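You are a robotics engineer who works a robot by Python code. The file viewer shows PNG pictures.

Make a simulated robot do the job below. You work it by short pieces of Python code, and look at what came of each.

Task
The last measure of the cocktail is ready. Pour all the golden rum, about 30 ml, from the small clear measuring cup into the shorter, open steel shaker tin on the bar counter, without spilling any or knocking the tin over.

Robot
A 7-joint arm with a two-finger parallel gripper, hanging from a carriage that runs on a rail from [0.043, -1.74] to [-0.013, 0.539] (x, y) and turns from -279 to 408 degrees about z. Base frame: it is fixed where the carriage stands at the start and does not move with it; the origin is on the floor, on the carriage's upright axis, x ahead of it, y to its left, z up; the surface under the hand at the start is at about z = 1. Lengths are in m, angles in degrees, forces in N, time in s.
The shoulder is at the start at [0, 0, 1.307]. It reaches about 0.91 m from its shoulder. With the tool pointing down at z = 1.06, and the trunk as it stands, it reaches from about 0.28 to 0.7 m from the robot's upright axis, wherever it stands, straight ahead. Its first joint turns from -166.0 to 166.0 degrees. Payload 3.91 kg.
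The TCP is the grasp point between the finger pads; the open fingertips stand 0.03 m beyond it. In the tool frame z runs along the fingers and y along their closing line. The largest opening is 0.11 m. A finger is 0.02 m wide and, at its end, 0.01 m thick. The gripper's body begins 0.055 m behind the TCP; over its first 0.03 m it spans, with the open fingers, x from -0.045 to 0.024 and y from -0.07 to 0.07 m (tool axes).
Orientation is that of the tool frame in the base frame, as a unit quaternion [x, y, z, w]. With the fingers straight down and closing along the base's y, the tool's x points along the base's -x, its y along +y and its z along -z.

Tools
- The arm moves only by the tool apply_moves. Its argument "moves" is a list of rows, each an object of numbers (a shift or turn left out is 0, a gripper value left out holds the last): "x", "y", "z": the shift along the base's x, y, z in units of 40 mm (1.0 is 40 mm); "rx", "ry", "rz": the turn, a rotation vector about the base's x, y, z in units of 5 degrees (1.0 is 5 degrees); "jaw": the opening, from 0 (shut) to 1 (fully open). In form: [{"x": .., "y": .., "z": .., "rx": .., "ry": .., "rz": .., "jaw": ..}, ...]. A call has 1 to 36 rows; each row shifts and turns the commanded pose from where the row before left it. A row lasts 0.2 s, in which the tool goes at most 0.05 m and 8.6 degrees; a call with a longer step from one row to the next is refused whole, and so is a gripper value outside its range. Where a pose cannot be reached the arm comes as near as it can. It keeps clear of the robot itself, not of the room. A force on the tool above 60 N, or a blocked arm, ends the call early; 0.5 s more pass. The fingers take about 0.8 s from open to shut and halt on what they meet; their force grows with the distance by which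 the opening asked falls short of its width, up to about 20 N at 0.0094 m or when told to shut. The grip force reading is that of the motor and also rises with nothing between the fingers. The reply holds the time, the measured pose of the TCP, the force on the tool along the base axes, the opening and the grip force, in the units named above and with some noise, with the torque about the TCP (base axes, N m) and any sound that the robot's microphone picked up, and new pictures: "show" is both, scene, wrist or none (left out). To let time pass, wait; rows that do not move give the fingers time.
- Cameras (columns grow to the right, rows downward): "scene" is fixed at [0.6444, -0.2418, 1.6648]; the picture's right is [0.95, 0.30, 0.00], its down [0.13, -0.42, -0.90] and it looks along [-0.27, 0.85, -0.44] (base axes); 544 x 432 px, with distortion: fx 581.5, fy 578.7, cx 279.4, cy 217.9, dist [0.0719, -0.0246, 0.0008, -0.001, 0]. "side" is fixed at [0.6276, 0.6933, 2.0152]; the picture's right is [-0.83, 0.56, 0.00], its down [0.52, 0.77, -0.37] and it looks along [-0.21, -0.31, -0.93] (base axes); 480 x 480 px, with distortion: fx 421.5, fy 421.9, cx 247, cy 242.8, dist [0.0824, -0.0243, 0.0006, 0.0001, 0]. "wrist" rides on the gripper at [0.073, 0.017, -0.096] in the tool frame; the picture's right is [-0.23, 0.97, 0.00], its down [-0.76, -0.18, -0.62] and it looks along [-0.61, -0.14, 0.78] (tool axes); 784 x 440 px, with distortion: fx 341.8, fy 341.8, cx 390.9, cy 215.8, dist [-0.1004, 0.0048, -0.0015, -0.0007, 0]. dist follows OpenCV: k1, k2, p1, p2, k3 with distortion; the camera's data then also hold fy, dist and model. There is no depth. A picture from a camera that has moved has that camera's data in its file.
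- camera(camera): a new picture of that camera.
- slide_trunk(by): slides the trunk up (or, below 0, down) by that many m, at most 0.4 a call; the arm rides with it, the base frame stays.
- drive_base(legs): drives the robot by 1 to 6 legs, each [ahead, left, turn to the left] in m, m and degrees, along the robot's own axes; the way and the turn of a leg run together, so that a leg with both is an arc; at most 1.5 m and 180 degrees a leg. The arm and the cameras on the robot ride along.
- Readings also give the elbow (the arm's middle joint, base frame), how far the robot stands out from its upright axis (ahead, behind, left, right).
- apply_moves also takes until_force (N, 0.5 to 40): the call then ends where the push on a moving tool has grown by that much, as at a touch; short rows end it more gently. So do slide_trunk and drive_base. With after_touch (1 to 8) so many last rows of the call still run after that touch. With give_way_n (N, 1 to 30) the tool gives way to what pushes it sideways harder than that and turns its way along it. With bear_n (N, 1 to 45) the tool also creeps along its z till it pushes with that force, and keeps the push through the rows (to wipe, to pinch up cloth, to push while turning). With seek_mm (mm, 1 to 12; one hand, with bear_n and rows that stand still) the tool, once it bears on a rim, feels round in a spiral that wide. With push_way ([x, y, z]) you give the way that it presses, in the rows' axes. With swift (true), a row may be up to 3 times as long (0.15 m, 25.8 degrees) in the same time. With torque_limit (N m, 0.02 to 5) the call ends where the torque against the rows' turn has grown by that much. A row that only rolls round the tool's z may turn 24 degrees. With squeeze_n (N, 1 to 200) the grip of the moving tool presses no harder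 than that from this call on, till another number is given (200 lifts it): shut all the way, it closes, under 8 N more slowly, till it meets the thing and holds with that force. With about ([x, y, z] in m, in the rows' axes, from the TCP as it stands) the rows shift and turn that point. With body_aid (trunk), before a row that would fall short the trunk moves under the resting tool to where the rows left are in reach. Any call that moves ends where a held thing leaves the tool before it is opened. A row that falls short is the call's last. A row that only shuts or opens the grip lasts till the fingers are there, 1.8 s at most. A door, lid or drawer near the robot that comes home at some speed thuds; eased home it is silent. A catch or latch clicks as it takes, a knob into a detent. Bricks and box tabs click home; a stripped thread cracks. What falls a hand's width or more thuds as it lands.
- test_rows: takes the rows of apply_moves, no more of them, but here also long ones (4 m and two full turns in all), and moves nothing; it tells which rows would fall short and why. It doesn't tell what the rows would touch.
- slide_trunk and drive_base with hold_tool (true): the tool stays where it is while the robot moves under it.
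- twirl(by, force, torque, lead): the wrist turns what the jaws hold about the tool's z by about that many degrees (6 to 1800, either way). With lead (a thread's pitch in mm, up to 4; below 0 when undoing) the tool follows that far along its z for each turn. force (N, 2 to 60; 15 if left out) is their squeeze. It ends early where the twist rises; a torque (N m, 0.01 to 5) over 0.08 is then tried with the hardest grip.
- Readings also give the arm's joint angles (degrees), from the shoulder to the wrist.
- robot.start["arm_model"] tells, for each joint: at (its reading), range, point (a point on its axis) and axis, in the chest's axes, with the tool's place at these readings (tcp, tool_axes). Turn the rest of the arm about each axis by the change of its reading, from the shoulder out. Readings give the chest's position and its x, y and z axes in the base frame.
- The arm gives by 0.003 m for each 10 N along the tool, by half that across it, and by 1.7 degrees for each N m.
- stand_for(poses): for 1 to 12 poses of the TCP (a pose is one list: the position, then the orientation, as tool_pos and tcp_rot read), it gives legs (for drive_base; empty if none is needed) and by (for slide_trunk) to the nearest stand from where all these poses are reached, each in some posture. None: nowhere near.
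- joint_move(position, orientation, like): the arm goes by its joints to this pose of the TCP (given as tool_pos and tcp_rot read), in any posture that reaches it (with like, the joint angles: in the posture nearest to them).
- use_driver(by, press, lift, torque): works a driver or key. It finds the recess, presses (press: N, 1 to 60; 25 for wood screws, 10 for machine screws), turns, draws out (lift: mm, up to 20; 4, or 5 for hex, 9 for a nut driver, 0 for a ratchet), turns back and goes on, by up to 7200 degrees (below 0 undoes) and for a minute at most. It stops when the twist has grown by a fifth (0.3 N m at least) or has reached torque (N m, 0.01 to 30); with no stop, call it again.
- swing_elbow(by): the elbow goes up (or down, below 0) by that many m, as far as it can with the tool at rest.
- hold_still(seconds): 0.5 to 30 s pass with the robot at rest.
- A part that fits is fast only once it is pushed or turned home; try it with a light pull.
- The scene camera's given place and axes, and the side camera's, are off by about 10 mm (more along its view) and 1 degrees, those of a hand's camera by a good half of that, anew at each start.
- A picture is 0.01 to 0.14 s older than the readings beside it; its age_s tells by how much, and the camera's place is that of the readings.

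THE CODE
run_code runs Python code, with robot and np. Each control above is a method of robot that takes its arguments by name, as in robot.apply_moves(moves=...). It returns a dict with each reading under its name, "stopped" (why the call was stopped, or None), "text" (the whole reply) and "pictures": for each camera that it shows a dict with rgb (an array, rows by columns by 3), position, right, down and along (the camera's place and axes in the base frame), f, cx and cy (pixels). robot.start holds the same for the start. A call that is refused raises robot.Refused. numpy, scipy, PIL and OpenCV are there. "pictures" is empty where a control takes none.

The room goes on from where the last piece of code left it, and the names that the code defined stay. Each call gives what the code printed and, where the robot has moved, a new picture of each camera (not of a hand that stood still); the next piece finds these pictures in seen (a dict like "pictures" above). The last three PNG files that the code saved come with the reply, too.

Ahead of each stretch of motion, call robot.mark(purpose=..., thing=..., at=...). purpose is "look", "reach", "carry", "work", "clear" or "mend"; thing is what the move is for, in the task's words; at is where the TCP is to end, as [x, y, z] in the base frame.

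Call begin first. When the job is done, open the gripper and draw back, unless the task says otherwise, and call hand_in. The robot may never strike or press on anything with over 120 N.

Request:
begin()

```text
The code runs in /workdir/runs/start0.
time_s: 0.0
tool_pos: [0.3226, 0.1878, 1.4495]
tcp_rot: [-0.001, 1.0, 0.001, 0.0]
wrist_force: [0.1, -0.3, 0.3]
moment: [0.02, -0.04, -0.02]
opening: 0.1099
finger_force: 0.1
joint angles: [-87.9, 117.2, 55.3, 99.3, -126.1, -115.2, -28.5]
elbow: [0.0408, 0.3051, 1.4902]
trunk travel left (down, up): [-0.309, 0.271]
robot x, y, heading: [0.0012, 0.001, 0.0]
stands out: [0.376, 0.094, 0.385, 0.094]
chest position: [-0.0001, -0.0007, 1.3064]
chest axes: [[1.0, 0.0, 0.0], [0.0, 1.0, 0.0], [0.0, 0.0, 1.0]]
at 0 s; pictures: scene, wrist, side
```

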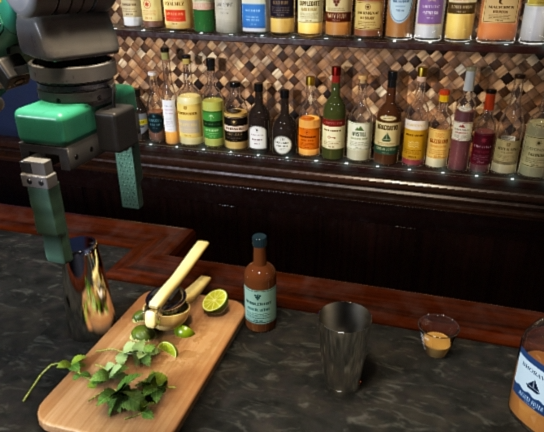

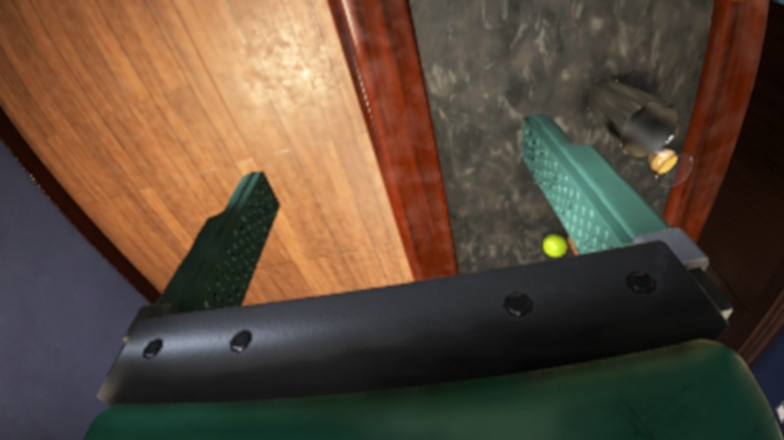

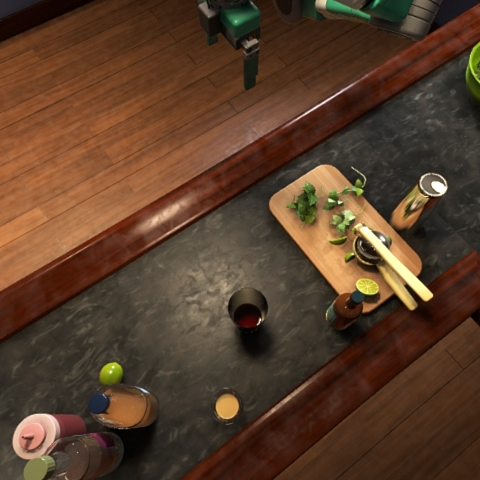

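```python
import cv2, json
from PIL import Image
S=robot.start
print(S.keys())
print(S['text'])
print(S['arm_model'])
for k,p in S['pictures'].items():
    print(k,{a:b for a,b in p.items() if a!='rgb'})
def crop(p,box,sc,name):
    im=Image.fromarray(p['rgb']).crop(box); im=im.resize((im.width*sc,im.height*sc),Image.BICUBIC); im.save(name)
P=S['pictures']
crop(P['scene'],(300,280,480,410),6,'a.png')
crop(P['side'],(190,270,300,440),6,'b.png')
crop(P['wrist'],(570,60,720,200),6,'c.png')
```

```text
dict_keys(['stopped', 'text', 'time_s', 'tool_pos', 'tcp_rot', 'wrist_force', 'moment', 'opening', 'finger_force', 'joint angles', 'elbow', 'trunk travel left (down, up)', 'robot x, y, heading', 'stands out', 'chest position', 'chest axes', 'pictures', 'arm_model'])
time_s: 0.0
tool_pos: [0.3226, 0.1878, 1.4495]
tcp_rot: [-0.001, 1.0, 0.001, 0.0]
wrist_force: [0.1, -0.3, 0.3]
moment: [0.02, -0.04, -0.02]
opening: 0.1099
finger_force: 0.1
joint angles: [-87.9, 117.2, 55.3, 99.3, -126.1, -115.2, -28.5]
elbow: [0.0408, 0.3051, 1.4902]
trunk travel left (down, up): [-0.309, 0.271]
robot x, y, heading: [0.0012, 0.001, 0.0]
stands out: [0.376, 0.094, 0.385, 0.094]
chest position: [-0.0001, -0.0007, 1.3064]
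chest axes: [[1.0, 0.0, 0.0], [0.0, 1.0, 0.0], [0.0, 0.0, 1.0]]
{'at': [-87.86, 117.23, 55.33, 99.33, -126.12, -115.17, -28.45], 'range': [[-164.0, 164.0], [-66.0, 124.0], [-147.0, 147.0], [2.0, 147.0], [-164.0, 164.0], [-115.0, 115.0], [-172.0, 172.0]], 'point': [[0.0, 0.0, 0.1028], [0.0, 0.0, 0.0], [0.0035, 0.0948, 0.0488], [0.0423, 0.3051, 0.1817], [0.1362, 0.2887, 0.2486], [0.3226, 0.1877, 0.3481], [0.3226, 0.1877, 0.2781]], 'axis': [[0.0, 0.0, -1.0], [0.9993, -0.0374, 0.0], [0.0333, 0.8886, 0.4576], [0.5826, 0.3548, -0.7313], [0.7959, -0.4311, 0.425], [-0.4763, -0.8793, 0.0], [-0.0003, 0.0001, -1.0]], 'slides': [False, False, False, False, False, False, False], 'tcp': [0.3225, 0.1877, 0.1431], 'tool_axes': [[-1.0, -0.0002, 0.0003], [-0.0002, 1.0, 0.0001], [-0.0003, 0.0001, -1.0]]}
scene {'position': array([ 0.6444, -0.2418,  1.6648]), 'right': array([0.9525, 0.3046, 0.    ]), 'down': array([ 0.1347, -0.4212, -0.8969]), 'along': array([-0.2732,  0.8543, -0.4422]), 'f': 581.5, 'cx': 279.4, 'cy': 217.9, 'fy': 578.7, 'dist': array([ 0.0719, -0.0246,  0.0008, -0.001 ,  0.    ]), 'model': 'radial', 'age_s': 0.038}
wrist {'position': array([0.2499, 0.2054, 1.545 ]), 'right': array([0.2268, 0.9739, 0.    ]), 'down': array([ 0.7605, -0.1771,  0.6247]), 'along': array([ 0.6083, -0.1418, -0.7809]), 'f': 341.8, 'cx': 390.9, 'cy': 215.8, 'fy': 341.8, 'dist': array([-0.1004,  0.0048, -0.0015, -0.0007,  0.    ]), 'model': 'radial', 'age_s': 0.05}
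side {'position': array([0.6276, 0.6933, 2.0152]), 'right': array([-0.831 ,  0.5562,  0.    ]), 'down': array([ 0.516 ,  0.7709, -0.3734]), 'along': array([-0.2077, -0.3103, -0.9277]), 'f': 421.5, 'cx': 247.0, 'cy': 242.8, 'fy': 421.9, 'dist': array([ 0.0824, -0.0243,  0.0006,  0.0001,  0.    ]), 'model': 'radial', 'age_s': 0.041}
at 0 s; pictures: a.png, b.png, c.png
```

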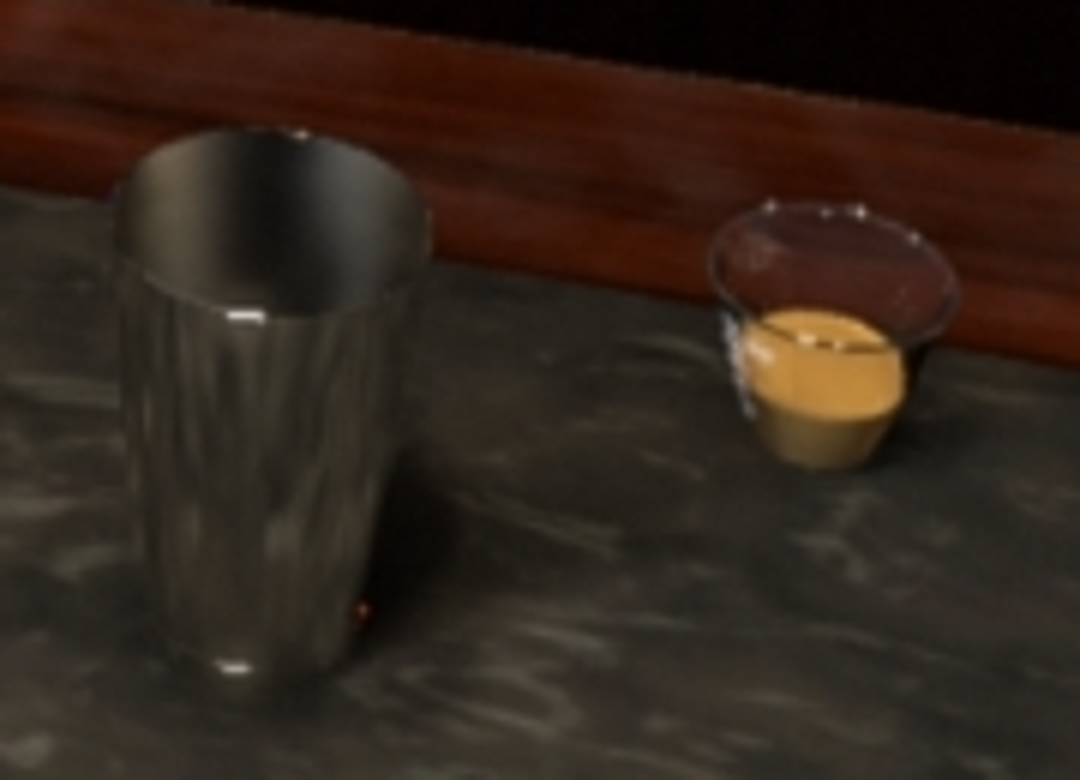

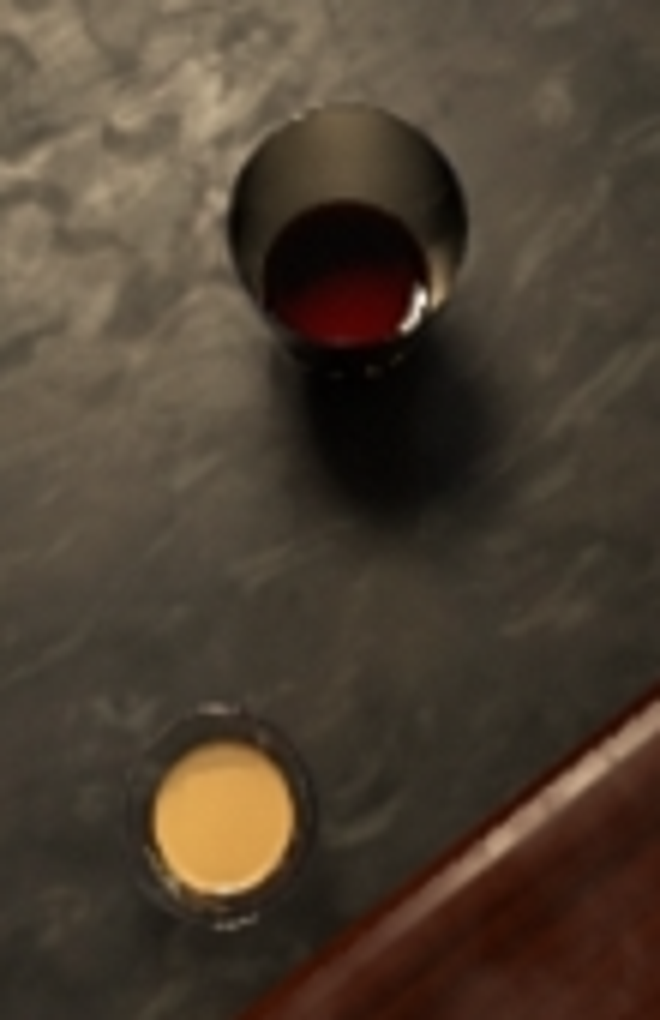

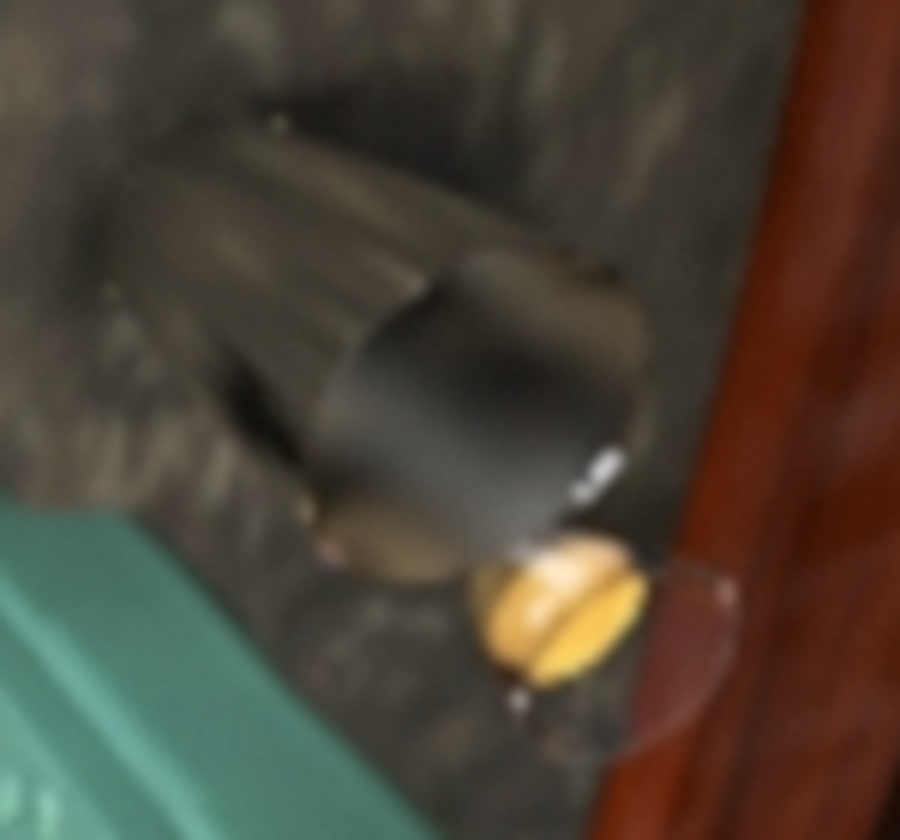

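```python
from scipy.spatial.transform import Rotation as R
from scipy.optimize import least_squares
np.set_printoptions(precision=4,suppress=True)
def Kmat(p): return np.array([[p['f'],0,p['cx']],[0,p.get('fy',p['f']),p['cy']],[0,0,1]])
def Rm(p): return np.array([p['right'],p['down'],p['along']])
def ray(p,uv):
    n=cv2.undistortPointsIter(np.array([[uv]],float),Kmat(p),np.array(p['dist']),None,None,(3,100,1e-9))[0,0]
    d=Rm(p).T@np.array([n[0],n[1],1]); return np.array(p['position']),d/np.linalg.norm(d)
def proj(p,X):
    X=np.atleast_2d(X); c=(X-p['position'])@Rm(p).T
    return cv2.projectPoints(c.astype(float),np.zeros(3),np.zeros(3),Kmat(p),np.array(p['dist']))[0][:,0]
def tri(obs):
    A=np.zeros((3,3));b=np.zeros(3)
    for p,uv in obs:
        o,d=ray(p,uv);M=np.eye(3)-np.outer(d,d);A+=M;b+=M@o
    X=np.linalg.solve(A,b)
    return X,[proj(p,X)[0]-uv for p,uv in obs]
def onz(p,uv,z):
    o,d=ray(p,uv);return o+d*(z-o[2])/d[2]
sc,sd,wr=P['scene'],P['side'],P['wrist']
A=lambda x,y:(300+(x+.5)/6-.5,280+(y+.5)/6-.5)
B=lambda x,y:(190+(x+.5)/6-.5,270+(y+.5)/6-.5)
C=lambda x,y:(570+(x+.5)/6-.5,60+(y+.5)/6-.5)
print('tin rim',tri([(sc,A(274,223)),(sd,B(348,226))]))
print('tin rim',tri([(sc,A(274,223)),(sd,B(348,226)),(wr,C(478,418))]))
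print('cup rim',tri([(sc,A(834,278)),(sd,B(223,817))]))
print('cup liq',tri([(sc,A(826,364)),(sd,B(224,817))]))
print('cup liq',tri([(sc,A(826,364)),(sd,B(224,817)),(wr,C(565,610))]))
print('bitters cap',tri([(sc,(259.5,237)),(sd,(357,297))]))
print('lime half',tri([(sc,(215,300)),(sd,(367,287))]))
print('lime',tri([(wr,(555,245)),(sd,(111,373))]))
for n,pp in (('sc',sc),('sd',sd)): 
    crop(pp,(0,0,pp['rgb'].shape[1],pp['rgb'].shape[0]),2,n+'.png')
crop(wr,(0,0,784,440),2,'wr.png')
```

```text
tin rim (array([0.51  , 0.5174, 1.1122]), [array([-1.1083, -0.31  ]), array([-0.6479,  0.5288])])
tin rim (array([0.5113, 0.5178, 1.1158]), [array([-0.1216, -2.2081]), array([-1.0349,  0.6526]), array([-1.918 , -1.7851])])
cup rim (array([0.6548, 0.6541, 1.0304]), [array([-0.4738, -0.091 ]), array([-0.3152,  0.228 ])])
cup liq (array([0.6556, 0.6531, 0.9997]), [array([-0.657 , -0.1261]), array([-0.4295,  0.3115])])
cup liq (array([0.6571, 0.6511, 1.0031]), [array([ 0.3334, -0.8212]), array([-1.536 , -0.1114]), array([ 0.4951, -1.8725])])
bitters cap (array([0.3217, 0.6351, 1.1676]), [array([-2.243 , -0.9262]), array([-1.5608,  1.5122])])
lime half (array([0.2332, 0.6192, 1.0223]), [array([-2.2807, -0.9815]), array([-1.4329,  1.419 ])])
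lime (array([0.8354, 0.4467, 1.004 ]), [array([ 0.3396, -0.4433]), array([-0.5024, -0.1775])])
at 0 s; pictures: sc.png, sd.png, wr.png
```

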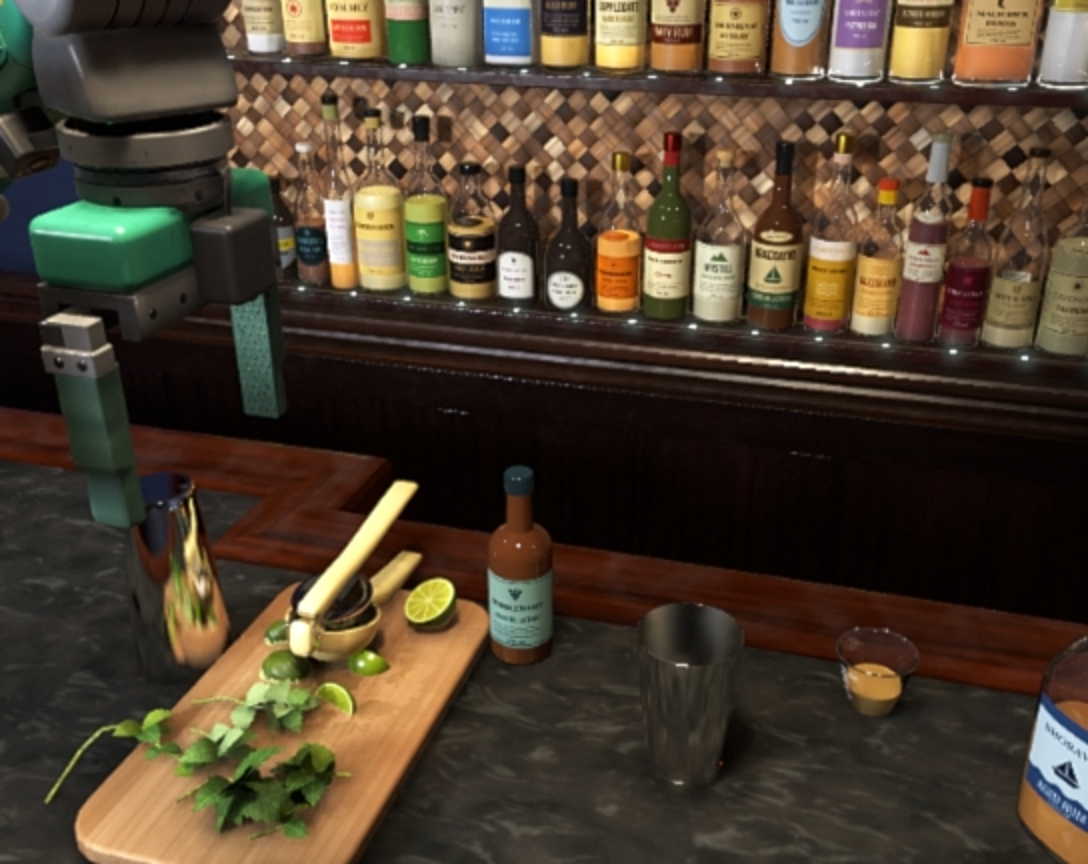

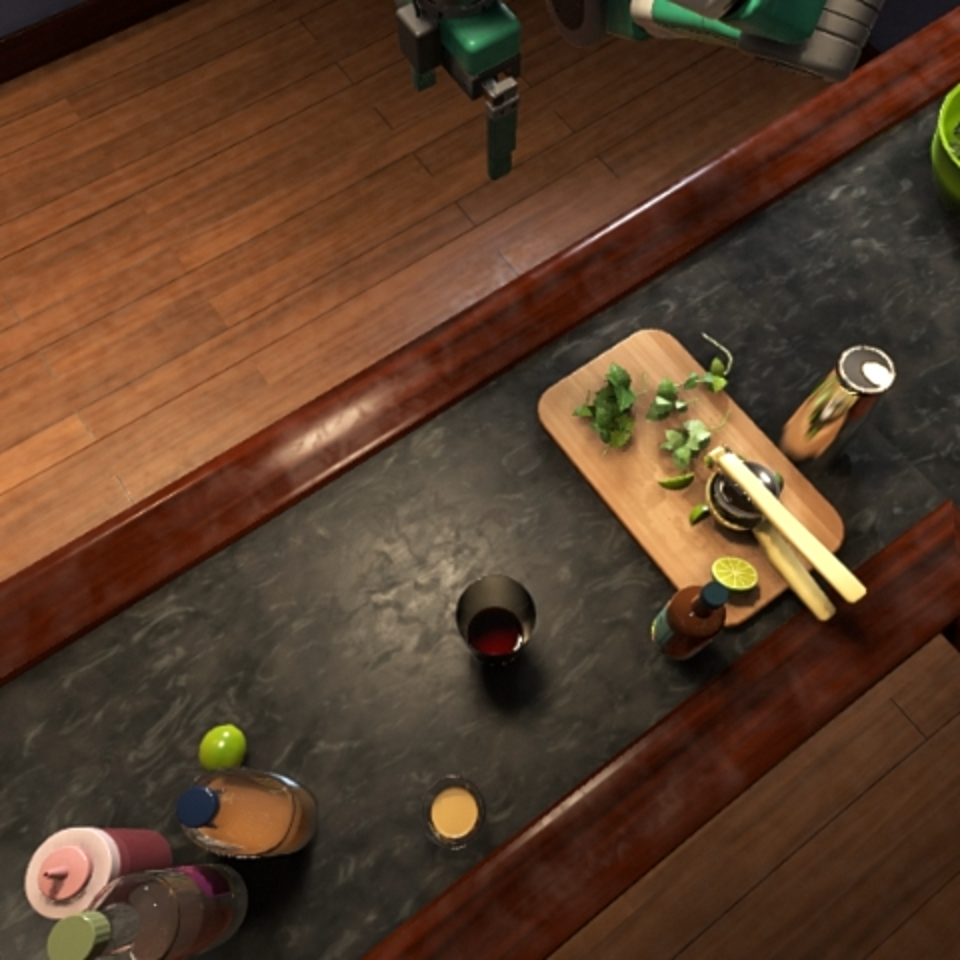

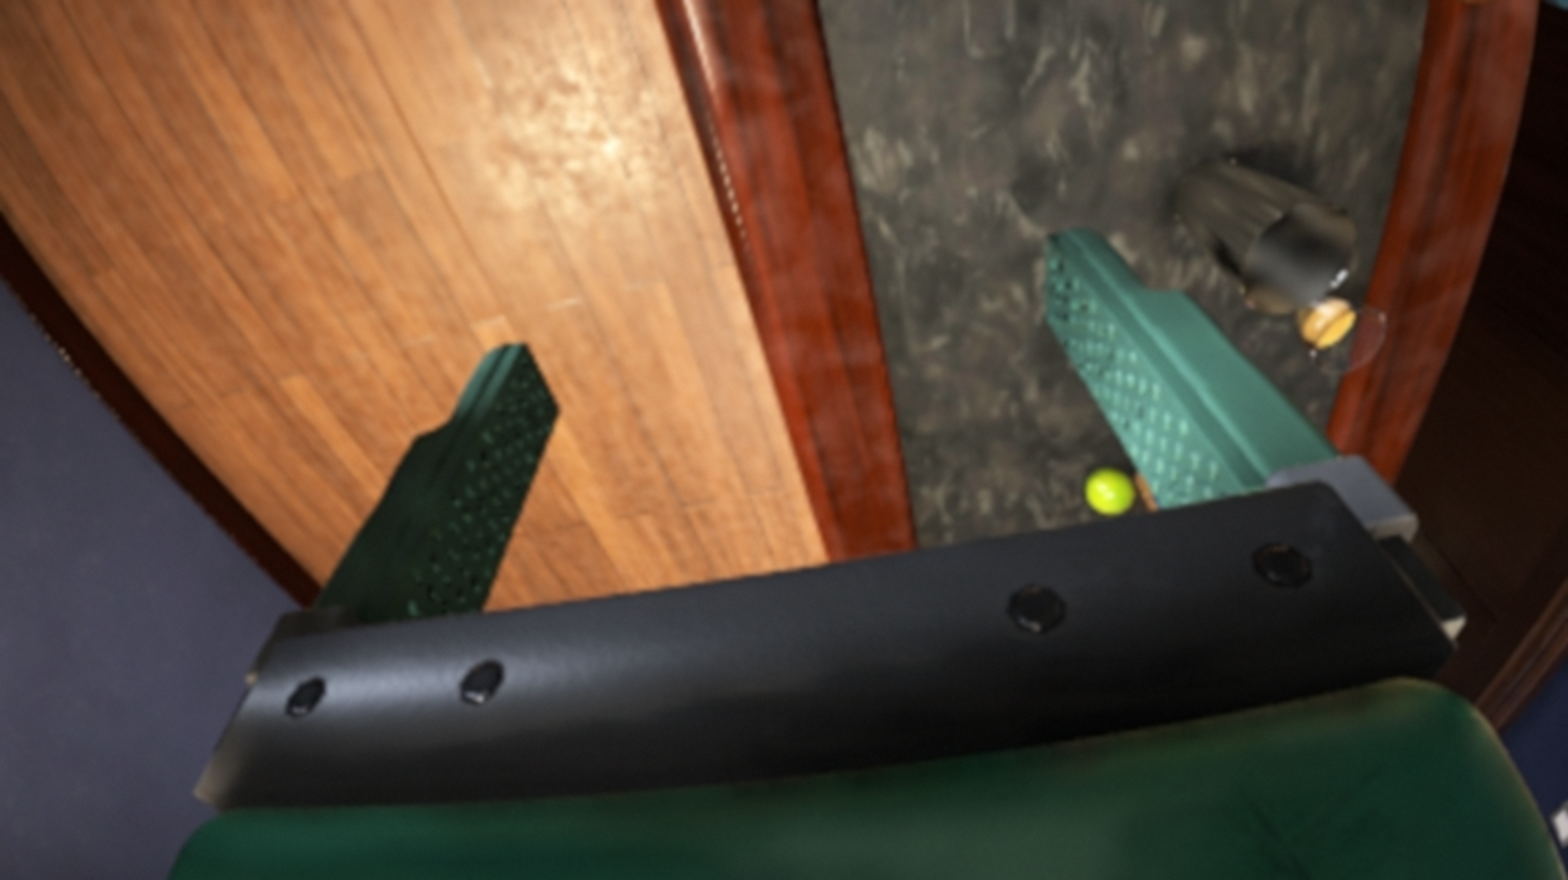

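```python
H=lambda x,y:((x+.5)/2-.5,(y+.5)/2-.5)
print('cam in scene/side (2x)',proj(sc,wr['position'])*2,proj(sd,wr['position'])*2)
T0=np.array(S['tool_pos'])
for s in (-1,1):
    for dx in(-.01,.01):
        for dy in (.055,.065):
            X=T0+[dx,s*dy,-.03];print(s,dx,dy,proj(sc,X)*2,proj(sd,X)*2,proj(wr,X)*2)
print('tall tin',tri([(sc,H(163,487)),(sd,H(866,370))]))
print('squeezer',tri([(sc,H(405,485)),(sd,H(857,594))]))
print('edge corner',tri([(sc,H(388,460)),(sd,H(950,502))]))
for n,pts,z in (('tin',[(229,225),(467,228),(345,103),(345,348)],1.112),('cup',[(128,815),(318,815),(218,707),(228,927)],1.0304),('liq',[(153,817),(296,817),(222,741),(226,894)],1.0)):
    q=np.array([onz(sd,B(*p),z) for p in pts]);print(n,np.linalg.norm(q[0]-q[1]),np.linalg.norm(q[2]-q[3]))
for n,pts,z in (('tin',[(117,215),(432,235),(270,128),(280,319)],1.112),('cup',[(708,262),(960,295),(815,204),(855,351)],1.0304)):
    q=np.array([onz(sc,A(*p),z) for p in pts]);print(n,np.linalg.norm(q[0]-q[1]),np.linalg.norm(q[2]-q[3]))
for z in (.975,1.0):
    print(z,[onz(sd,H(*p),z) for p in [(365,957),(600,762),(945,505),(555,957),(940,635),(0,685),(940,100)]])
print('rum bottle', onz(sd,H(272,813),.975), onz(sd,H(198,806),1.2))
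AM=S['arm_model']
def fk(q,chest,yaw=0):
    Rr=np.eye(3);t=np.zeros(3);pts=[]
    for i in range(7):
        a=np.array(AM['axis'][i]);p=np.array(AM['point'][i]);pts.append(Rr@p+t)
        Ri=R.from_rotvec(a/np.linalg.norm(a)*np.radians(q[i]-AM['at'][i])).as_matrix()
        t=t+Rr@(p-Ri@p);Rr=Rr@Ri
    Z=R.from_euler('z',yaw,degrees=True).as_matrix()
    return Z@(Rr@AM['tcp']+t)+chest,Z@Rr@np.array(AM['tool_axes']).T,np.array(pts)@Z.T+chest
print(fk(S['joint angles'],np.array(S['chest position'])))
print(fk([0]*7,np.zeros(3)))
crop(sc,(0,0,180,280),4,'a.png');crop(sd,(180,0,460,100),5,'b.png')
```

```text
cam in scene/side (2x) [[ 36.3907 145.2649]] [[549.1962 -28.017 ]]
-1 -0.01 0.055 [[101.1599 475.4724]] [[439.924   82.5344]] [[522.1001 349.3465]]
-1 -0.01 0.065 [[ 86.1442 485.8335]] [[434.1056  75.5584]] [[481.6907 358.5   ]]
-1 0.01 0.055 [[140.6096 481.9346]] [[421.5905  91.8261]] [[560.1355 420.1889]]
-1 0.01 0.065 [[126.1655 492.5021]] [[415.8047  84.781 ]] [[521.9622 427.7502]]
1 -0.01 0.055 [[237.3297 381.1885]] [[506.6031 162.1892]] [[1040.2974  240.6908]]
1 -0.01 0.065 [[247.5776 374.0667]] [[512.9259 169.7119]] [[1090.9252  230.9628]]
1 0.01 0.055 [[271.4497 385.8991]] [[487.8835 172.2859]] [[1040.9314  327.4649]]
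1 0.01 0.065 [[281.2865 378.6542]] [[494.1684 179.8862]] [[1087.6525  318.7087]]
tall tin (array([0.0183, 0.5277, 1.1638]), [array([-4.2108, -2.5273]), array([-2.5559,  3.1481])])
squeezer (array([0.1651, 0.7154, 1.0901]), [array([-2.7734, -1.3532]), array([-2.0905,  2.0653])])
edge corner (array([0.1115, 0.6974, 1.1546]), [array([-24.4598, -16.6818]), array([-23.1538,  19.737 ])])
tin 0.08612847498320073 0.08964678127818985
cup 0.06830413952420818 0.07241875635796098
liq 0.05298082974591966 0.05183502398629866
tin 0.08301394742565717 0.08559042535433768
cup 0.07197666242298366 0.07191310765118283
0.975 [array([0.8096, 0.7173, 0.975 ]), array([0.4851, 0.7014, 0.975 ]), array([-0.0742,  0.6907,  0.975 ]), array([0.6417, 0.8303, 0.975 ]), array([0.0528, 0.8086, 0.975 ]), array([1.0226, 0.2302, 0.975 ]), array([-0.5489,  0.1917,  0.975 ])]
1.0 [array([0.8053, 0.7167, 1.    ]), array([0.4885, 0.7012, 1.    ]), array([-0.0574,  0.6907,  1.    ]), array([0.6414, 0.827 , 1.    ]), array([0.0667, 0.8059, 1.    ]), array([1.0131, 0.2413, 1.    ]), array([-0.5207,  0.2037,  1.    ])]
rum bottle [0.8265 0.5367 0.975 ] [0.8345 0.5284 1.2   ]
(array([0.3222, 0.1874, 1.4496]), array([[-1.    , -0.0021,  0.    ],
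       [-0.0021,  1.    , -0.0002],
       [-0.    , -0.0002, -1.    ]]), array([[-0.0001, -0.0007,  1.4092],
       [-0.0001, -0.0007,  1.3064],
       [ 0.0033,  0.0941,  1.3552],
       [ 0.042 ,  0.3045,  1.488 ],
       [ 0.1359,  0.2883,  1.5549],
       [ 0.3223,  0.1875,  1.6546],
       [ 0.3223,  0.1875,  1.5846]]))
(array([-0.0001,  0.    , -0.9051]), array([[-1., -0., -0.],
       [-0.,  1., -0.],
       [ 0., -0., -1.]]), array([[ 0.    ,  0.    ,  0.1028],
       [ 0.    ,  0.    ,  0.    ],
       [-0.    ,  0.    , -0.1067],
       [ 0.0375,  0.    , -0.3556],
       [ 0.    ,  0.0001, -0.4659],
       [-0.    ,  0.    , -0.7001],
       [-0.    ,  0.    , -0.7701]]))
at 0 s; pictures: a.png, b.png
```

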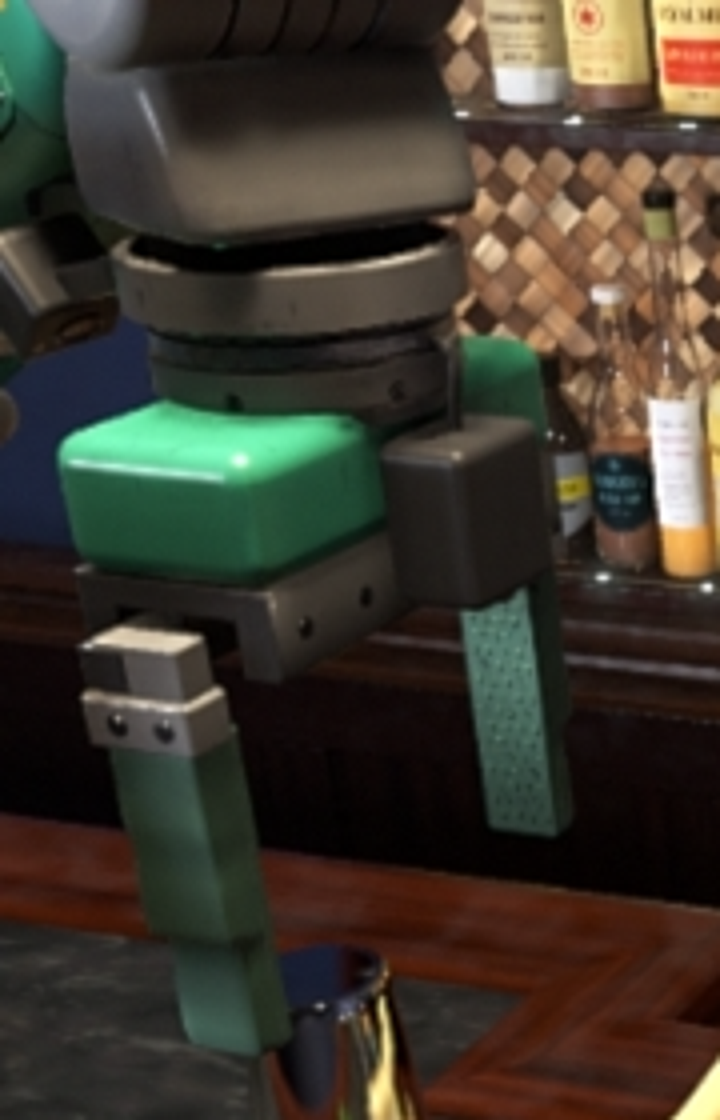

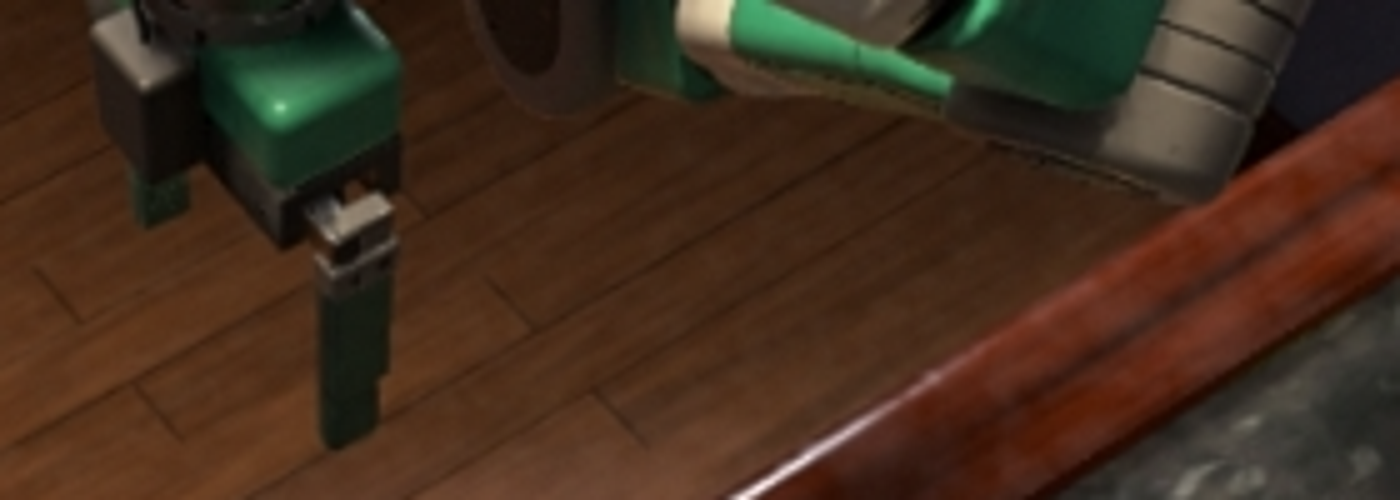

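```python
def mk(x0,y0,s): return lambda x,y:np.array((x0+(x+.5)/s-.5,y0+(y+.5)/s-.5))
a4=mk(0,0,4);b5=mk(180,0,5)
R0=R.from_quat(S['tcp_rot']).as_matrix()
def corr(p,e):
    q=dict(p);M=Rm(p);q['position']=np.array(p['position'])+M.T@e[:3]
    M2=R.from_rotvec(e[3:]).as_matrix()@M
    q['right'],q['down'],q['along']=M2;return q
known=[('scene',sc,T0+[-.01,.055,-.03],a4(490,831)),('scene',sc,T0+[.01,.055,-.03],a4(555,837)),('scene',sc,T0+[.01,.065,-.03],a4(573,824)),
('scene',sc,T0+[-.01,-.065,-.03],a4(186,1040)),('scene',sc,T0+[.01,-.065,-.03],a4(262,1054)),('scene',sc,T0+[.01,-.055,-.03],a4(291,1035)),
('side',sd,T0+[.01,.065,-.03],b5(335,450)),('side',sd,T0+[-.01,.065,-.03],b5(379,425)),('side',sd,T0+[.01,-.055,-.03],b5(146,228)),('side',sd,T0+[-.01,-.055,-.03],b5(188,208)),
('wrist',wr,T0+[-.01,-.055,-.03],H(525,342)),('wrist',wr,T0+[.01,-.055,-.03],H(560,410)),('wrist',wr,T0+[-.01,.055,-.03],H(1048,236)),('wrist',wr,T0+[.01,.055,-.03],H(1046,318))]
shared={'bit':[('scene',sc,H(519,473)),('side',sd,H(715,594))],'half':[('scene',sc,H(430,600)),('side',sd,H(735,573))],
'lime':[('wrist',wr,H(1110,491)),('side',sd,H(223,747))],'tall':[('scene',sc,H(163,487)),('side',sd,H(866,370))],'sq':[('scene',sc,H(405,485)),('side',sd,H(857,594))]}
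circ={'tin':[('scene',sc,[A(*p) for p in [(117,215),(432,235),(270,128),(280,319),(160,150),(390,165),(165,288),(385,298)]]),
 ('side',sd,[B(*p) for p in [(229,225),(467,228),(345,103),(345,348)]]),('wrist',wr,[C(*p) for p in [(420,283),(600,275),(645,350),(600,478),(420,583),(310,510),(325,400)]])],
'cup':[('scene',sc,[A(*p) for p in [(710,262),(958,295),(815,205),(855,349),(771,206),(915,237)]]),('side',sd,[B(*p) for p in [(128,815),(318,815),(218,710),(228,922)]]),('wrist',wr,[C(*p) for p in [(727,592),(735,640),(690,718),(620,755),(518,700)]])],
'liq':[('scene',sc,[A(*p) for p in [(746,360),(905,372),(815,310),(835,420)]]),('side',sd,[B(*p) for p in [(153,817),(296,817),(222,741),(226,894)]])]}
c0={'tin':[.51,.517,1.112,.043],'cup':[.655,.654,1.03,.036],'liq':[.655,.654,1.0,.026]}
def BA(verbose=True):
    cams=['scene','side','wrist'];sk=list(shared);ck=list(circ)
    x0=np.r_[np.zeros(18),np.concatenate([tri([(p,uv) for _,p,uv in shared[k]])[0] for k in sk]),np.concatenate([c0[k] for k in ck])]
    def un(x): return {c:x[6*i:6*i+6] for i,c in enumerate(cams)},{k:x[18+3*i:21+3*i] for i,k in enumerate(sk)},{k:x[18+3*len(sk)+4*i:][:4] for i,k in enumerate(ck)}
    def res(x):
        E,Sx,Cx=un(x);r=[]
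        for c in cams:
            f=.55 if c=='wrist' else 1
            r+=list(E[c][:3]/(np.array([.007,.007,.012])*f))+list(E[c][3:]/(np.radians(.7)*f))
        for c,p,X,uv in known: r+=list((proj(corr(p,E[c]),X)[0]-uv)/(1.5 if c=='wrist' else .8))
        for k in sk:
            for c,p,uv in shared[k]: r+=list((proj(corr(p,E[c]),Sx[k])[0]-uv)/.8)
        for k in ck:
            th=np.linspace(0,2*np.pi,181);X=Cx[k][:3]+Cx[k][3]*np.c_[np.cos(th),np.sin(th),0*th]
            for c,p,uvs in circ[k]:
                U=proj(corr(p,E[c]),X);mid=(U[1:]+U[:-1])/2;tg=U[1:]-U[:-1];tg/=np.linalg.norm(tg,axis=1)[:,None]
                for uv in uvs:
                    d=np.array(uv)-mid;i=np.argmin((d**2).sum(1));r.append((d[i,0]*tg[i,1]-d[i,1]*tg[i,0])/.8)
        return np.array(r)
    s=least_squares(res,x0,loss='soft_l1',x_scale=.01,diff_step=None)
    E,Sx,Cx=un(s.x);sd_=np.sqrt(np.diag(np.linalg.inv(s.jac.T@s.jac)))
    if verbose:
        print('rms',np.sqrt((s.fun**2).mean()),'max',abs(s.fun).max())
        for c in cams: print(c,E[c][:3],np.degrees(E[c][3:]))
        print(Sx);print(Cx);print('sd',un(sd_)[2])
    return E,Sx,Cx
E,Sx,Cx=BA()
scc,sdc=corr(sc,E['scene']),corr(sd,E['side'])
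for z in (.97,.98,.99,1.0):
    print(z,'cup front base',onz(scc,A(828,469),z)-Cx['cup'][:3],'tin front base',onz(scc,A(245,695),z)-Cx['tin'][:3])
```

```text
rms 0.6714240357512521 max 2.828583767206345
scene [ 0.0031 -0.0111 -0.0041] [-0.4816  0.3965 -0.0361]
side [-0.0009 -0.002   0.0109] [-0.1225 -0.1466 -0.2368]
wrist [-0.0038  0.0017  0.0006] [ 0.0552 -1.089   0.0596]
{'bit': array([0.3233, 0.6314, 1.1915]), 'half': array([0.2352, 0.615 , 1.0477]), 'lime': array([0.8222, 0.4489, 1.0248]), 'tall': array([0.0233, 0.5268, 1.1826]), 'sq': array([0.17  , 0.7091, 1.1146])}
{'tin': array([0.5072, 0.5166, 1.1347, 0.0418]), 'cup': array([0.6486, 0.6474, 1.0589, 0.0345]), 'liq': array([0.6489, 0.6477, 1.0266, 0.0248])}
sd {'tin': array([0.0024, 0.0034, 0.0035, 0.0005]), 'cup': array([0.0034, 0.0049, 0.0049, 0.0006]), 'liq': array([0.0037, 0.005 , 0.0054, 0.0008])}
0.97 cup front base [ 0.0061  0.0245 -0.0889] tin front base [-0.0013  0.0028 -0.1647]
0.98 cup front base [ 0.006   0.0115 -0.0789] tin front base [ 0.0007 -0.0079 -0.1547]
0.99 cup front base [ 0.0059 -0.0014 -0.0689] tin front base [ 0.0027 -0.0187 -0.1447]
1.0 cup front base [ 0.0058 -0.0143 -0.0589] tin front base [ 0.0047 -0.0294 -0.1347]
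at 0 s; pictures: none, as the robot has not moved
```

```python
def ori(psi,al):
    return (R.from_euler('z',psi,degrees=True)*R.from_euler('y',90+al,degrees=True)).as_matrix()
print(ori(0,90),ori(0,45))
lim=np.array(AM['range'])
def ikstep(q,p,M,chest,ns=0):
    q=np.array(q,float)
    for it in range(12):
        p0,M0,_=fk(q,chest);e=np.r_[p-p0,.3*R.from_matrix(M@M0.T).as_rotvec()]
        if np.linalg.norm(e)<2e-4 and it>0:break
        J=np.zeros((6,7))
        for i in range(7):
            d=q.copy();d[i]+=.1;p1,M1,_=fk(d,chest);J[:,i]=np.r_[p1-p0,.3*R.from_matrix(M1@M0.T).as_rotvec()]/.1
        Ji=J.T@np.linalg.inv(J@J.T+1e-8*np.eye(6));dq=Ji@e
        if it==0: dq+=(np.eye(7)-Ji@J)@(-ns*(q-lim.mean(1))/((lim[:,1]-lim[:,0])/200)**2)
        q+=np.clip(dq,-10,10)
    return q,np.linalg.norm(e)
cup=Cx['cup'][:3].copy();tin=Cx['tin'][:3].copy()
def sim(cy,cz,psg,psp,ns=0):
    ch=np.array([-.0245*cy,cy,cz]);q=np.array(S['joint angles']);p=fk(q,ch)[0]
    h=np.array([np.cos(np.radians(psp)),np.sin(np.radians(psp)),0]);G=cup-[0,0,.005]
    W=[(p,0,90),(G-.1*ori(psg,45)[:,2]+[0,0,.04],psg,48),(G,psg,45),(G+[0,0,.17],psg,45),(tin-.06*h+[0,0,.09],psp,45),(tin-.035*h+[0,0,.05],psp,90),(tin+[0,0,.055],psp,150)]
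    out=[]
    for a,b in zip(W,W[1:]):
        for t in np.linspace(0,1,9)[1:]:
            q,e=ikstep(q,a[0]+t*(b[0]-a[0]),ori(a[1]+t*(b[1]-a[1]),a[2]+t*(b[2]-a[2])),ch,ns)
        out.append((q.round(0),fk(q,ch)[2][3].round(2),round(e,3)))
    return out
for cfg in [(.35,1.307,-5,-75),(.35,1.4,-5,-75),(.35,1.4,-5,-75,.1),(.45,1.4,-5,75)]:
    print(cfg)
    for o in sim(*cfg):print('  ',*o)
print(robot.test_rows(moves=[{'x':5,'z':-6,'ry':-8}])['text'])
```

```text
[[-1.  0.  0.]
 [ 0.  1.  0.]
 [-0.  0. -1.]] [[-0.7071  0.      0.7071]
 [ 0.      1.      0.    ]
 [-0.7071  0.     -0.7071]]
(0.35, 1.307, -5, -75)
   [-78.  80.  78.  90. -76. -60.  -5.] [0.1  0.69 1.25] 0.0
   [-67.  72.  82.  73. -71. -47.   2.] [0.16 0.65 1.2 ] 0.0
   [-66.  85.  74.  75. -80. -59.  -2.] [0.17 0.66 1.29] 0.0
   [ -72.   79.   65.   78. -116.  -96.   65.] [0.13 0.68 1.25] 0.0
   [-65.  94.  81.  89. -94. -99.  51.] [0.17 0.66 1.33] 0.0
   [ -39.  105.  110.   86.  -74. -122.   38.] [0.28 0.54 1.39] 0.0
(0.35, 1.4, -5, -75)
   [-79.  73.  85.  88. -70. -53.  -4.] [0.1  0.68 1.3 ] 0.0
   [-65.  65.  85.  65. -71. -39.   8.] [0.16 0.63 1.25] 0.0
   [-67.  78.  79.  75. -75. -52.  -1.] [0.16 0.66 1.33] 0.0
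   [ -75.   73.   73.   78. -113.  -89.   71.] [0.12 0.67 1.31] 0.0
   [-66.  88.  90.  91. -88. -90.  50.] [0.17 0.66 1.39] 0.0
   [ -36.   98.  116.   84.  -70. -117.   33.] [0.3  0.53 1.43] 0.0
(0.35, 1.4, -5, -75, 0.1)
   [-76.  62.  71.  88. -62. -63.   2.] [0.1  0.65 1.24] 0.0
   [-59.  51.  57.  65. -53. -53.  18.] [0.17 0.58 1.19] 0.0
   [-54.  57.  41.  75. -48. -75.  12.] [0.19 0.59 1.23] 0.0
   [ -60.   54.   36.   78.  -84. -113.   68.] [0.16 0.6  1.22] 0.0
   [ -57.   59.   55.   91.  -54. -120.   61.] [0.19 0.6  1.24] 0.0
   [ -41.   71.   84.   84.  -23. -138.   57.] [0.27 0.54 1.29] 0.0
(0.45, 1.4, -5, 75)
   [-75.  77.  91. 100. -60. -52. -25.] [0.11 0.78 1.32] 0.0
   [-63.  68.  94.  78. -55. -38. -19.] [0.17 0.73 1.26] 0.0
   [-65.  81.  85.  88. -66. -52. -22.] [0.17 0.75 1.35] 0.0
   [ -34.   70.   78.  105.  -33. -137. -119.] [0.29 0.61 1.29] 0.0
   [ -42.   56.   56.   99.  -55. -123. -111.] [0.24 0.63 1.22] 0.0
   [ -40.   50.   32.   68.  -93. -120.  -99.] [0.23 0.62 1.2 ] 0.0
every row is in reach
at 0 s; pictures: scene, wrist, side
```

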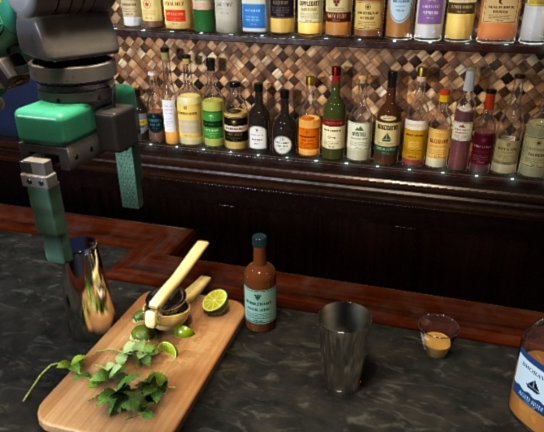

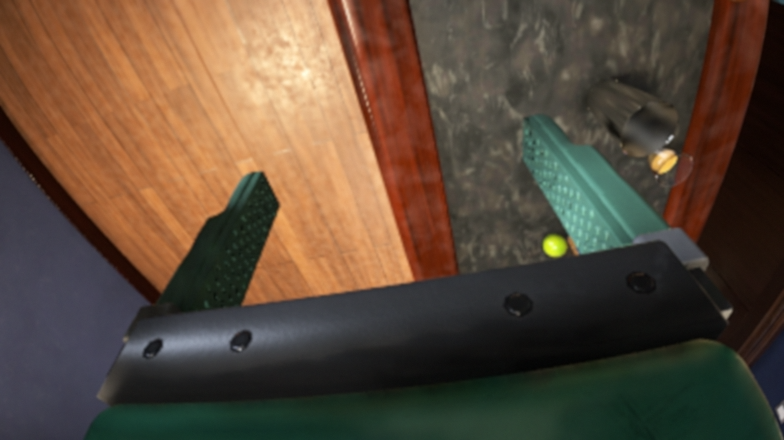

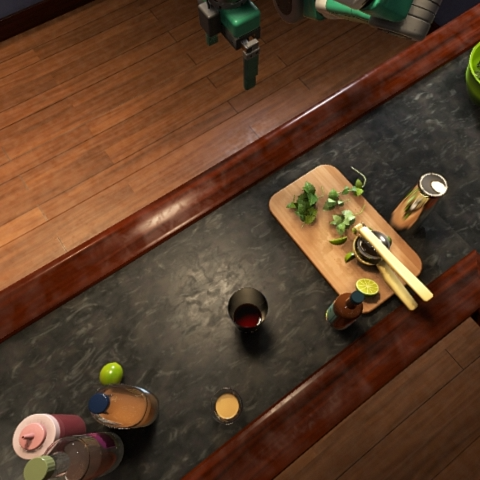

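```python
def ikj3(p,M,ch,j3,q0=(-50,95,130,70,-110,-40,-20)):
    def r(q):
        p0,M0,_=fk(q,ch);return np.r_[p-p0,.3*R.from_matrix(M@M0.T).as_rotvec(),(q[2]-j3)*1e-3]
    s=least_squares(r,q0);return s.x,np.linalg.norm(s.fun)
def sim2(cy,cz,psg,psp,j3,q0,ns=0):
    ch=np.array([-.0245*cy,cy,cz])
    h=np.array([np.cos(np.radians(psp)),np.sin(np.radians(psp)),0]);G=cup-[0,0,.005]
    W=[(G+[-.12,.01,.2],psg,55),(G-.06*ori(psg,45)[:,2]+[0,0,.02],psg,45),(G,psg,45),(G+[0,0,.17],psg,45),(tin-.06*h+[0,0,.09],psp,45),(tin-.035*h+[0,0,.05],psp,90),(tin+[0,0,.055],psp,150)]
    q,e=ikj3(W[0][0],ori(*W[0][1:]),ch,j3,q0)
    out=[(q.round(0),fk(q,ch)[2][3].round(2),round(e,3))]
    for a,b in zip(W,W[1:]):
        for t in np.linspace(0,1,9)[1:]:
            q,e=ikstep(q,a[0]+t*(b[0]-a[0]),ori(a[1]+t*(b[1]-a[1]),a[2]+t*(b[2]-a[2])),ch,ns)
        out.append((q.round(0),fk(q,ch)[2][3].round(2),round(e,3)))
    return out
q0=(-50,95,130,90,-100,-40,-20)
for cfg in [(.35,1.307,-5,-90,120,q0),(.35,1.4,-5,-85,120,q0),(.3,1.4,-5,-80,120,q0),(.42,1.45,-5,-90,120,q0),(.35,1.4,-5,-85,120,q0,.05),(.45,1.4,-5,80,120,q0)]:
    print(cfg)
    for o in sim2(*cfg):print('  ',*o)
def pose(p,ps,al): return list(map(float,np.r_[p,R.from_matrix(ori(ps,al)).as_quat()]))
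print(robot.stand_for(poses=[pose(cup,-5,45),pose(tin+[0,.06,.09],-85,45),pose(tin+[0,0,.055],-85,155)])['text'])
```

```text
(0.35, 1.307, -5, -90, 120, (-50, 95, 130, 90, -100, -40, -20))
   [ -76.  132.  120.   92. -147.  -33.   18.] [0.09 0.61 1.53] 0.0
   [ -64.  115.  131.   85. -140.  -12.   18.] [0.16 0.64 1.43] 0.0
   [ -57.  105.  133.   73. -138.  -12.   20.] [0.21 0.63 1.37] 0.0
   [ -61.  120.  125.   75. -143.  -26.   18.] [0.17 0.61 1.46] 0.0
   [ -66.   99.   95.   62. -145.  -93.   93.] [0.17 0.66 1.36] 0.0
   [ -62.  117.  108.   87. -119.  -75.   73.] [0.17 0.62 1.46] 0.0
   [-31. 126. 134.  98. -87. -94.  38.] [0.27 0.48 1.49] 0.0
(0.35, 1.4, -5, -85, 120, (-50, 95, 130, 90, -100, -40, -20))
   [ -76.  121.  120.   95. -126.  -27.    6.] [0.1  0.65 1.57] 0.0
   [ -63.  103.  132.   81. -117.   -8.    4.] [0.18 0.65 1.46] 0.0
   [ -58.   90.  126.   65. -117.  -13.   12.] [0.21 0.63 1.37] 0.0
   [ -62.  108.  121.   75. -122.  -22.    6.] [0.18 0.64 1.49] 0.0
   [ -70.   87.   91.   68. -133.  -87.   89.] [0.15 0.67 1.38] 0.0
   [ -63.  104.  107.   89. -105.  -74.   63.] [0.18 0.64 1.48] 0.0
   [-30. 111. 133.  92. -80. -99.  31.] [0.3 0.5 1.5] 0.0
(0.3, 1.4, -5, -80, 120, (-50, 95, 130, 90, -100, -40, -20))
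   [ -77.  118.  120.   87. -133.  -31.   18.] [0.09 0.61 1.55] 0.0
   [ -67.   97.  124.   72. -127.  -16.   23.] [0.16 0.62 1.42] 0.0
   [ -60.   84.  119.   54. -128.  -21.   31.] [0.2  0.59 1.35] 0.0
   [ -64.  104.  118.   67. -131.  -27.   21.] [0.18 0.6  1.47] 0.0
   [ -72.   90.   95.   63. -137.  -86.   93.] [0.14 0.63 1.4 ] 0.0
   [ -64.  107.  112.   85. -110.  -71.   66.] [0.17 0.6  1.49] 0.0
   [-32. 112. 139.  88. -84. -95.  33.] [0.29 0.46 1.51] 0.0
(0.42, 1.45, -5, -90, 120, (-50, 95, 130, 90, -100, -40, -20))
   [-73. 117. 120. 104. -97. -24. -25.] [0.12 0.72 1.6 ] 0.0
   [-63.  93. 124.  86. -57. -16. -49.] [0.18 0.72 1.45] 0.0
   [-52.  88. 132.  69. -65.  -8. -45.] [0.23 0.68 1.41] 0.0
   [-55. 111. 132.  83. -99. -11. -25.] [0.21 0.68 1.55] 0.0
   [ -67.   80.   90.   74. -126.  -83.   87.] [0.16 0.73 1.39] 0.0
   [-58.  97. 107.  93. -97. -73.  57.] [0.21 0.7  1.49] 0.0
   [ -24.  103.  132.   90.  -76. -102.   27.] [0.32 0.54 1.51] 0.0
(0.35, 1.4, -5, -85, 120, (-50, 95, 130, 90, -100, -40, -20), 0.05)
   [ -76.  121.  120.   95. -126.  -27.    6.] [0.1  0.65 1.57] 0.0
   [-68.  97. 121.  81. -96. -16.  -8.] [0.15 0.67 1.42] 0.0
   [-64.  77. 105.  65. -87. -26.   3.] [0.18 0.64 1.31] 0.0
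   [-68.  83.  86.  75. -81. -47.  -2.] [0.16 0.66 1.36] 0.0
   [ -67.   72.   67.   68. -110. -100.   81.] [0.16 0.65 1.31] 0.0
   [ -64.   77.   78.   89.  -76. -102.   63.] [0.18 0.65 1.33] 0.0
   [ -44.   86.  102.   92.  -46. -126.   46.] [0.27 0.57 1.36] 0.0
(0.45, 1.4, -5, 80, 120, (-50, 95, 130, 90, -100, -40, -20))
   [ -71.  127.  120.  107. -106.  -22.  -24.] [0.12 0.72 1.6 ] 0.0
   [-61. 103. 126.  93. -53. -17. -63.] [0.19 0.74 1.46] 0.0
   [-52.  94. 130.  78. -54. -12. -60.] [0.23 0.71 1.4 ] 0.0
   [-31. 129. 167.  88. -78.  12. -75.] [0.25 0.6  1.6 ] 0.0
   [-49. 138. 147. 135. -98.  -8. -55.] [0.18 0.64 1.64] 0.551
   [ -28.  132.  147.   99. -144.  -44. -103.] [0.25 0.57 1.61] 0.0
   [ -54.   99.  122.   72. -174.  -76.  -67.] [0.22 0.72 1.44] 0.0
legs: [[-0.0117, 0.4739, 0.0]]
by: 0.0
at 0 s; pictures: scene, wrist, side
```

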